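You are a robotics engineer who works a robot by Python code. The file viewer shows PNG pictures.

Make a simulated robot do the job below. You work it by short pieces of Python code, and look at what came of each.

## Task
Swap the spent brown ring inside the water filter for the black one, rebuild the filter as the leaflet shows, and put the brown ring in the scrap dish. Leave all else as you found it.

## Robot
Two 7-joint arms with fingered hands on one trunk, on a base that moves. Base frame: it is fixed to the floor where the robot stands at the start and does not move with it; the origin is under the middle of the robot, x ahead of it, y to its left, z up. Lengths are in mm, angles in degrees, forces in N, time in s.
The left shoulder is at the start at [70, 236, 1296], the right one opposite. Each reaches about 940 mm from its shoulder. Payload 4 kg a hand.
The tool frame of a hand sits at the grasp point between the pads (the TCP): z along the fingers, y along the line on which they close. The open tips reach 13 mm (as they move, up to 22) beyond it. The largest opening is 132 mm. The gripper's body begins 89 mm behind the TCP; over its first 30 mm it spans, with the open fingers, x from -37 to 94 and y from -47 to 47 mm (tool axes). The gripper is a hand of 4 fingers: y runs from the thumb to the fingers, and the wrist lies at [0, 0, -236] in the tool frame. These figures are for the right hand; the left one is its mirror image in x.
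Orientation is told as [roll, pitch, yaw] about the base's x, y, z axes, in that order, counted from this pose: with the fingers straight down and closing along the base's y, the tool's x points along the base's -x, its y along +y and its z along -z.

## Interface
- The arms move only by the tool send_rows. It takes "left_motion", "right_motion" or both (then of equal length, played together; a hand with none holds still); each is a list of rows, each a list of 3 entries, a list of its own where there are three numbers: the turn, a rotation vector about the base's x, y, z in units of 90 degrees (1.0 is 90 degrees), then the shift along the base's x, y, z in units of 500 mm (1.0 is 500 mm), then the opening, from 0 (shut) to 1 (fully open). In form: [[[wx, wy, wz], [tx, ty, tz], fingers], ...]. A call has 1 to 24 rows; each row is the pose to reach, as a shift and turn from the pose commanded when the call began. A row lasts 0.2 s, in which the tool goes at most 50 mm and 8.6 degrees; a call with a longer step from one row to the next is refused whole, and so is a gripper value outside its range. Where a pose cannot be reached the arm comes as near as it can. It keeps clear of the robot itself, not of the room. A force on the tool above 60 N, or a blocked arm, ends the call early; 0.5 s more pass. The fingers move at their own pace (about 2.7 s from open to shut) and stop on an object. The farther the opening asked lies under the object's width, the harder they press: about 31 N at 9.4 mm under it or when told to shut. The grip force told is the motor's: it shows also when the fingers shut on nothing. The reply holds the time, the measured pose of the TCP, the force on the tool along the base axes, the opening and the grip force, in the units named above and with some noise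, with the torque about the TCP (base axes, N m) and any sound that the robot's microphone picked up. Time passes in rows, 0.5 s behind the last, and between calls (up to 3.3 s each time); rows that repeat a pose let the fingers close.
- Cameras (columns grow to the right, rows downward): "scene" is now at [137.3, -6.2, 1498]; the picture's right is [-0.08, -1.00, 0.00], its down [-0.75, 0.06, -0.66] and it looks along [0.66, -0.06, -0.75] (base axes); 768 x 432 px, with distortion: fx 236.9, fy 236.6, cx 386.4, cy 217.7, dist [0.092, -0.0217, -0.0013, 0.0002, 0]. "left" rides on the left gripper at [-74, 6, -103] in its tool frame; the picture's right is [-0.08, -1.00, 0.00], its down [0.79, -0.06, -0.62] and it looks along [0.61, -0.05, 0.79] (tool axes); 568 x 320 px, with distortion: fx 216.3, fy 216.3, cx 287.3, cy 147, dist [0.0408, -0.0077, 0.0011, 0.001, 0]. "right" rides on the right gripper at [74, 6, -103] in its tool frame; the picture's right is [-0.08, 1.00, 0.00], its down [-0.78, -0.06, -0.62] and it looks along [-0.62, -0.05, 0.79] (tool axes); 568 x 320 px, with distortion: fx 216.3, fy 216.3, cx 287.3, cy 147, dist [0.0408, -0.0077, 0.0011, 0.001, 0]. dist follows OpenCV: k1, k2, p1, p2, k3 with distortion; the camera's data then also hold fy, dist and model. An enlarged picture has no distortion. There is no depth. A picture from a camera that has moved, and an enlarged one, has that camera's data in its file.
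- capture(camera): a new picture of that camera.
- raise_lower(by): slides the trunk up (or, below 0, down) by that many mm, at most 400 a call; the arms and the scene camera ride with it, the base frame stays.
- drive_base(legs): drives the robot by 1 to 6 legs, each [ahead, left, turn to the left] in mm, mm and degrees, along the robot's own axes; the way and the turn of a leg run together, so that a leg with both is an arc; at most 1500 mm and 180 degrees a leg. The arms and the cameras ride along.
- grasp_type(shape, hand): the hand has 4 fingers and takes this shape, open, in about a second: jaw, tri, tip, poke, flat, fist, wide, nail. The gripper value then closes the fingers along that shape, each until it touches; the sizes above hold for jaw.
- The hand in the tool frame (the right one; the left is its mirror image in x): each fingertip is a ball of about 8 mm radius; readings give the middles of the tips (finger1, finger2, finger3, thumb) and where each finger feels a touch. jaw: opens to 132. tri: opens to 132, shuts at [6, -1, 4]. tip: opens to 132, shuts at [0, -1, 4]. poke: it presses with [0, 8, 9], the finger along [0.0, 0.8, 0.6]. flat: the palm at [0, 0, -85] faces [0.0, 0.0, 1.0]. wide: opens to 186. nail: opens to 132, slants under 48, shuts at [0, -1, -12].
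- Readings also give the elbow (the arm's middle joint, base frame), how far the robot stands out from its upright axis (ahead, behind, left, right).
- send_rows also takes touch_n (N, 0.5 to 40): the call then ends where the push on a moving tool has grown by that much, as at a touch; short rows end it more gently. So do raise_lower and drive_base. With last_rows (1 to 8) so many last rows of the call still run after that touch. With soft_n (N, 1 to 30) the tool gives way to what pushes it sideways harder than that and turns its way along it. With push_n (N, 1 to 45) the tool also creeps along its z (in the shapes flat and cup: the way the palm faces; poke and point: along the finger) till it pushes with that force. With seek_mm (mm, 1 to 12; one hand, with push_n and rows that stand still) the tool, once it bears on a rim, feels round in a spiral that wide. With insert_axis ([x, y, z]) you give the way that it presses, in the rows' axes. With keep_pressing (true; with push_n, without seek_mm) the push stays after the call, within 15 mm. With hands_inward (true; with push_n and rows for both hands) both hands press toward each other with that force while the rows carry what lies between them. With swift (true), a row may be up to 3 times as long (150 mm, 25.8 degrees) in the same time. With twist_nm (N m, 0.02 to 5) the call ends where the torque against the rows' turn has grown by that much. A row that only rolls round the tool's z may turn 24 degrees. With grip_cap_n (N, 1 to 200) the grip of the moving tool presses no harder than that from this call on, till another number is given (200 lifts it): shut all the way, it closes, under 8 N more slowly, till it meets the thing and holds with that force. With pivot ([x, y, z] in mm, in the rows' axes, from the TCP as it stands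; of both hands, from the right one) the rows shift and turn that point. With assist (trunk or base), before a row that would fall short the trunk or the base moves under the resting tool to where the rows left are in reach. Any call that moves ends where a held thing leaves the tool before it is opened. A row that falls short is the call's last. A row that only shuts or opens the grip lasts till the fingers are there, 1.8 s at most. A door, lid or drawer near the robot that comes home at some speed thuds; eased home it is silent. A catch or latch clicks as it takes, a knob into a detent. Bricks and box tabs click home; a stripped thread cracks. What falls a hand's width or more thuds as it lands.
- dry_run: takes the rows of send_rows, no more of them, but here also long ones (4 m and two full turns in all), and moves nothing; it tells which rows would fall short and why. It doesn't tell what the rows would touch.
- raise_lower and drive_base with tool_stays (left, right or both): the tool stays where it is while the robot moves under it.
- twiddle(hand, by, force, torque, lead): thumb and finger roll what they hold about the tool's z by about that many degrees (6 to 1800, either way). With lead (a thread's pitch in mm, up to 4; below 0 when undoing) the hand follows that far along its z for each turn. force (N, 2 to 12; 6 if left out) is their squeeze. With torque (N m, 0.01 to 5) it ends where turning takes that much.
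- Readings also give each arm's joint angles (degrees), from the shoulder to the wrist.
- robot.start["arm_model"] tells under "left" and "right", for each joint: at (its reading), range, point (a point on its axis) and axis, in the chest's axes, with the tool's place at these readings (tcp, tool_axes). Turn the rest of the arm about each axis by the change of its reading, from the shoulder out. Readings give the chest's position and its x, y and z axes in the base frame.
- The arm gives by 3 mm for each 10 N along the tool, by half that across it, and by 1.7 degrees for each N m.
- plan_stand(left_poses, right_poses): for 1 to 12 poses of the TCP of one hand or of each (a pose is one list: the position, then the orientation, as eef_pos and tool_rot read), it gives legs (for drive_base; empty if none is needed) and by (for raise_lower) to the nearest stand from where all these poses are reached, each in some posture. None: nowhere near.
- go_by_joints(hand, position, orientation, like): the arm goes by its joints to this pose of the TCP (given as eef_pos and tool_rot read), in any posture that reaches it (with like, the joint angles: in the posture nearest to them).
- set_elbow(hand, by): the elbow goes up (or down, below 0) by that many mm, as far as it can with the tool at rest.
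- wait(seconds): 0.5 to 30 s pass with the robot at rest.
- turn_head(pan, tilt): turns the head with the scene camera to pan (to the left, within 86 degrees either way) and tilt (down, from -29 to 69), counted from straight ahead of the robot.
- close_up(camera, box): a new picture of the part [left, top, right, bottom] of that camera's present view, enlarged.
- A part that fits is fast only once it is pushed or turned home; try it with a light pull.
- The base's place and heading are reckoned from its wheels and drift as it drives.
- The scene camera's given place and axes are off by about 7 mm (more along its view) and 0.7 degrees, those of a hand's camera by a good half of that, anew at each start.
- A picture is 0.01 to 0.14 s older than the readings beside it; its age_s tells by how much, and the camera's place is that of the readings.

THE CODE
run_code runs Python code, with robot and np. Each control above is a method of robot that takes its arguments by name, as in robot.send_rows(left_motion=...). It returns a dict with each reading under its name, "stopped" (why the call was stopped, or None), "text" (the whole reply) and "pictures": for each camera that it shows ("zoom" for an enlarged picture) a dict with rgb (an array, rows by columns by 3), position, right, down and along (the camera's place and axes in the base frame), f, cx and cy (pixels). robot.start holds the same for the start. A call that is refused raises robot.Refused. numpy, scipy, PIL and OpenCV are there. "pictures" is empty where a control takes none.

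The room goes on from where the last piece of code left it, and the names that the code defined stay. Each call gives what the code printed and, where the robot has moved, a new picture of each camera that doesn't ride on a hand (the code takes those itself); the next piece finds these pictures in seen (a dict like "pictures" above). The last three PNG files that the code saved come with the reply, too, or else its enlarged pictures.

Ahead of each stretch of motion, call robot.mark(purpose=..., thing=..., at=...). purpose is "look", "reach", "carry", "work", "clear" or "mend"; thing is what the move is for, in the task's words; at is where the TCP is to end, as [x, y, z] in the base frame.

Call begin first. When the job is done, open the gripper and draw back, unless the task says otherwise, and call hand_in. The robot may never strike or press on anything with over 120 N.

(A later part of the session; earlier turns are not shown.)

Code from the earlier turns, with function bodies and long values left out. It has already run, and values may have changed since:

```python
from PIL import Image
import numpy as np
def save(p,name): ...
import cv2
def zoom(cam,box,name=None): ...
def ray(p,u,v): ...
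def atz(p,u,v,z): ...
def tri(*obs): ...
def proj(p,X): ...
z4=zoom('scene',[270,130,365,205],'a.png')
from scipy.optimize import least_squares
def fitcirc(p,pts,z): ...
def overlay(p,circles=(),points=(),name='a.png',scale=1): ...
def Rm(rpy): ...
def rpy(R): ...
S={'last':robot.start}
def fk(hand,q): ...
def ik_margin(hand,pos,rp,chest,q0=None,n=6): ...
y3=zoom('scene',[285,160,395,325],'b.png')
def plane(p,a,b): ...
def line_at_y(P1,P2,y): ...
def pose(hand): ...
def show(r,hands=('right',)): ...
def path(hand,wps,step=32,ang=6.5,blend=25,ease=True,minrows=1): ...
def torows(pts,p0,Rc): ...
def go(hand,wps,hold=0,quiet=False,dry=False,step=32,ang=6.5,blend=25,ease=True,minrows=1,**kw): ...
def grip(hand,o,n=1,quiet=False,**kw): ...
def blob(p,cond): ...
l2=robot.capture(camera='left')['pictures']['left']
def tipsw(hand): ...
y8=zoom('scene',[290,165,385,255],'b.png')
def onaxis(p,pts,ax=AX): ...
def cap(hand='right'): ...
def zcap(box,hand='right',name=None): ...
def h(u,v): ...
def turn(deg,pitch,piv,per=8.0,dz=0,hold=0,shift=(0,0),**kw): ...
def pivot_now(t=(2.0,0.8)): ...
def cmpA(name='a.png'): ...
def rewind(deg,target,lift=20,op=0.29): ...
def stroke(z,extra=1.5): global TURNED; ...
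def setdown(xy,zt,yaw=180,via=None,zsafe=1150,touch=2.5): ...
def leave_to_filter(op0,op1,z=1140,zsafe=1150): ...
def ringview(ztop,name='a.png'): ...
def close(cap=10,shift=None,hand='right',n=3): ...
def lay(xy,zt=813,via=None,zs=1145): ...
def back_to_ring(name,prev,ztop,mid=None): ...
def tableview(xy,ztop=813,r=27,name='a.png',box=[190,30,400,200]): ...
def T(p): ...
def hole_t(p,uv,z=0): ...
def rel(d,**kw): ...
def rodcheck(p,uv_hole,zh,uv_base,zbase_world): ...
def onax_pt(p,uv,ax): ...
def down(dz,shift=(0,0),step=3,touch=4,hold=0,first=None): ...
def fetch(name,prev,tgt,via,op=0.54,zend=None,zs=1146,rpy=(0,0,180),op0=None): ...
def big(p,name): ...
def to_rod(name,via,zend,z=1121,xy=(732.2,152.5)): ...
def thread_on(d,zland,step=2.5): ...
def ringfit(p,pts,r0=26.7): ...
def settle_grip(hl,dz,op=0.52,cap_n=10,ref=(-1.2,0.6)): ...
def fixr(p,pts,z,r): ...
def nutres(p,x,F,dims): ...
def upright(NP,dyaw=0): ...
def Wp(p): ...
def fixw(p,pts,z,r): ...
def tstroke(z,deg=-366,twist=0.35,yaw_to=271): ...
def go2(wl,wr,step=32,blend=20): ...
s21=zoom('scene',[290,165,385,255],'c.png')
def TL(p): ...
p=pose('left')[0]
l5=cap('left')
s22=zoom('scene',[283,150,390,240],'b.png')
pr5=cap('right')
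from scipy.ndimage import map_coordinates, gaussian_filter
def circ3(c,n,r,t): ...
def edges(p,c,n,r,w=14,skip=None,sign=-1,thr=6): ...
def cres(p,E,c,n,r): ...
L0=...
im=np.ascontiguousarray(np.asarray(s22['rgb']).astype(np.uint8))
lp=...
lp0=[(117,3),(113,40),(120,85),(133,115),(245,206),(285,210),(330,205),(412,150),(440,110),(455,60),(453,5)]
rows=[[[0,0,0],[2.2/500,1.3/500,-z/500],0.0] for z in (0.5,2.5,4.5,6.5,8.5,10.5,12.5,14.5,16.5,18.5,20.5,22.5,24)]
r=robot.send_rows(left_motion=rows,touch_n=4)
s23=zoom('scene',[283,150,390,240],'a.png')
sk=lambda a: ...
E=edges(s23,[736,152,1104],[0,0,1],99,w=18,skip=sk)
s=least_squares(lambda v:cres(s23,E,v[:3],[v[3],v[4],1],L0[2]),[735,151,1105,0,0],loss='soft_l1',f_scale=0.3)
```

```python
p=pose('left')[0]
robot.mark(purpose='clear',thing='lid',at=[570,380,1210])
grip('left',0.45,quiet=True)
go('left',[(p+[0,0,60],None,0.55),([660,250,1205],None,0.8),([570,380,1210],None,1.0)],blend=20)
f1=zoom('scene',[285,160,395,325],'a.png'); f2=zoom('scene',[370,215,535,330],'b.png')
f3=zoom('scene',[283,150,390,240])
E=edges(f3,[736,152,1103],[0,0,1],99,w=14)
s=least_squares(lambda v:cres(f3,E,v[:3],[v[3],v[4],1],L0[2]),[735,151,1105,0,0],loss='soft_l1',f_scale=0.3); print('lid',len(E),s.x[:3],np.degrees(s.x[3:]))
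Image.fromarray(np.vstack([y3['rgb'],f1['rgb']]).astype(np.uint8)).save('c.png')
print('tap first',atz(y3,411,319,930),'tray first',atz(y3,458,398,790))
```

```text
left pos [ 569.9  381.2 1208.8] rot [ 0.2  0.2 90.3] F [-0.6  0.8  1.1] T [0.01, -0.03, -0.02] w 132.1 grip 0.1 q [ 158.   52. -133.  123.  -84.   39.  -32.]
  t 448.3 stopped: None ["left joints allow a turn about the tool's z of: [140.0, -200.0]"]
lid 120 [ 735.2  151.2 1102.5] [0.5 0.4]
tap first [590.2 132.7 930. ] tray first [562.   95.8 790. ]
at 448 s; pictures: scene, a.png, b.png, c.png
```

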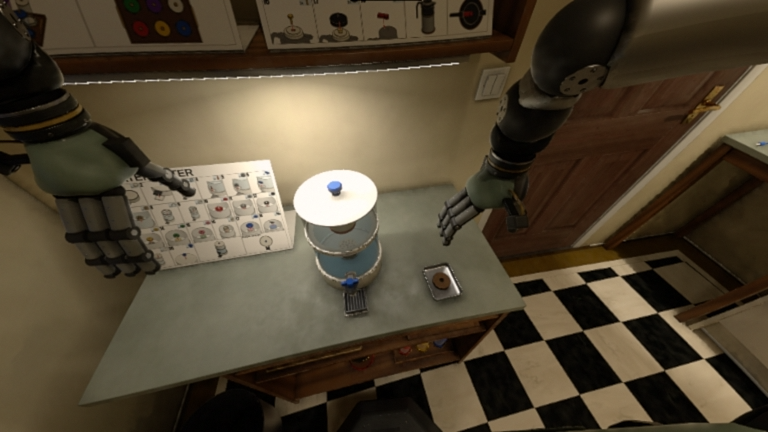

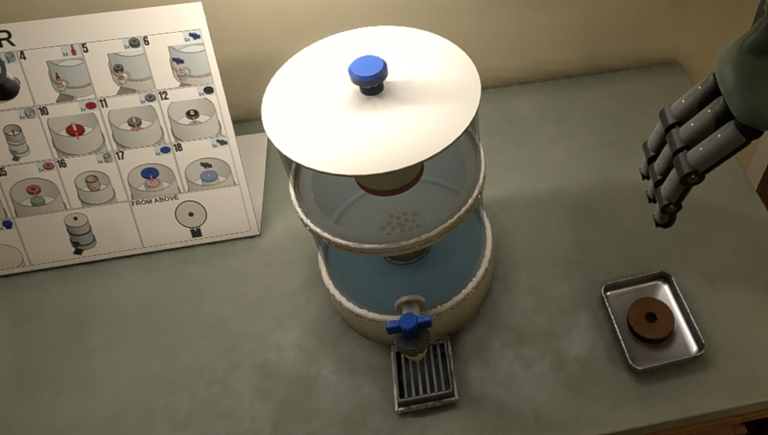

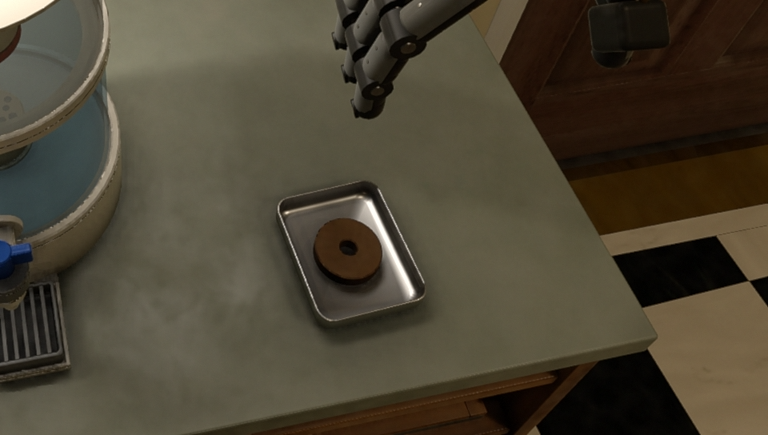

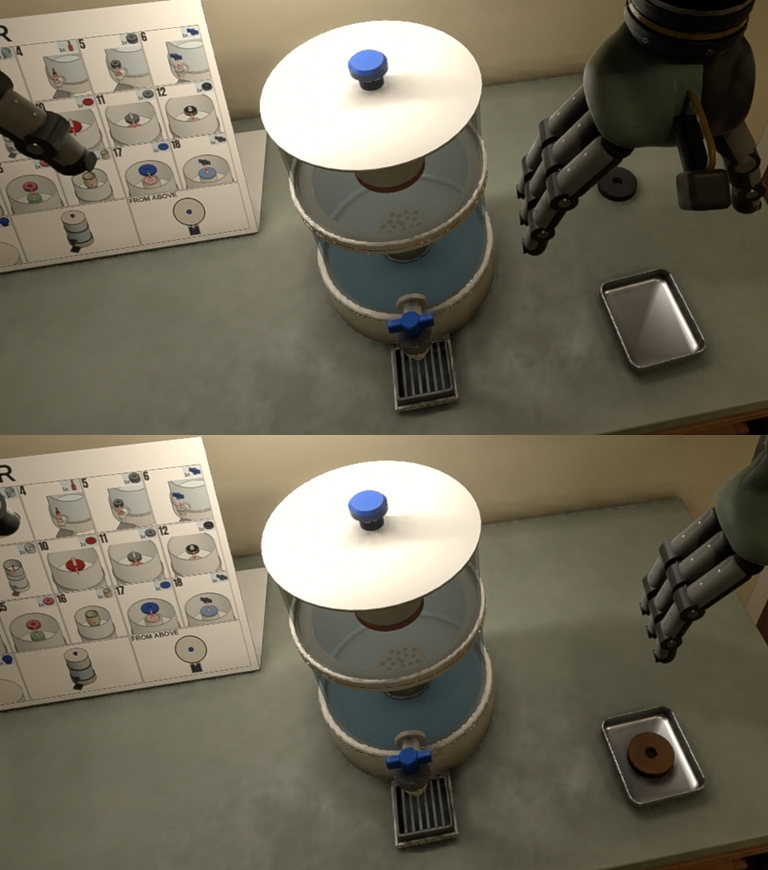

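Request:
hand_in()

```text
Handed in.
```

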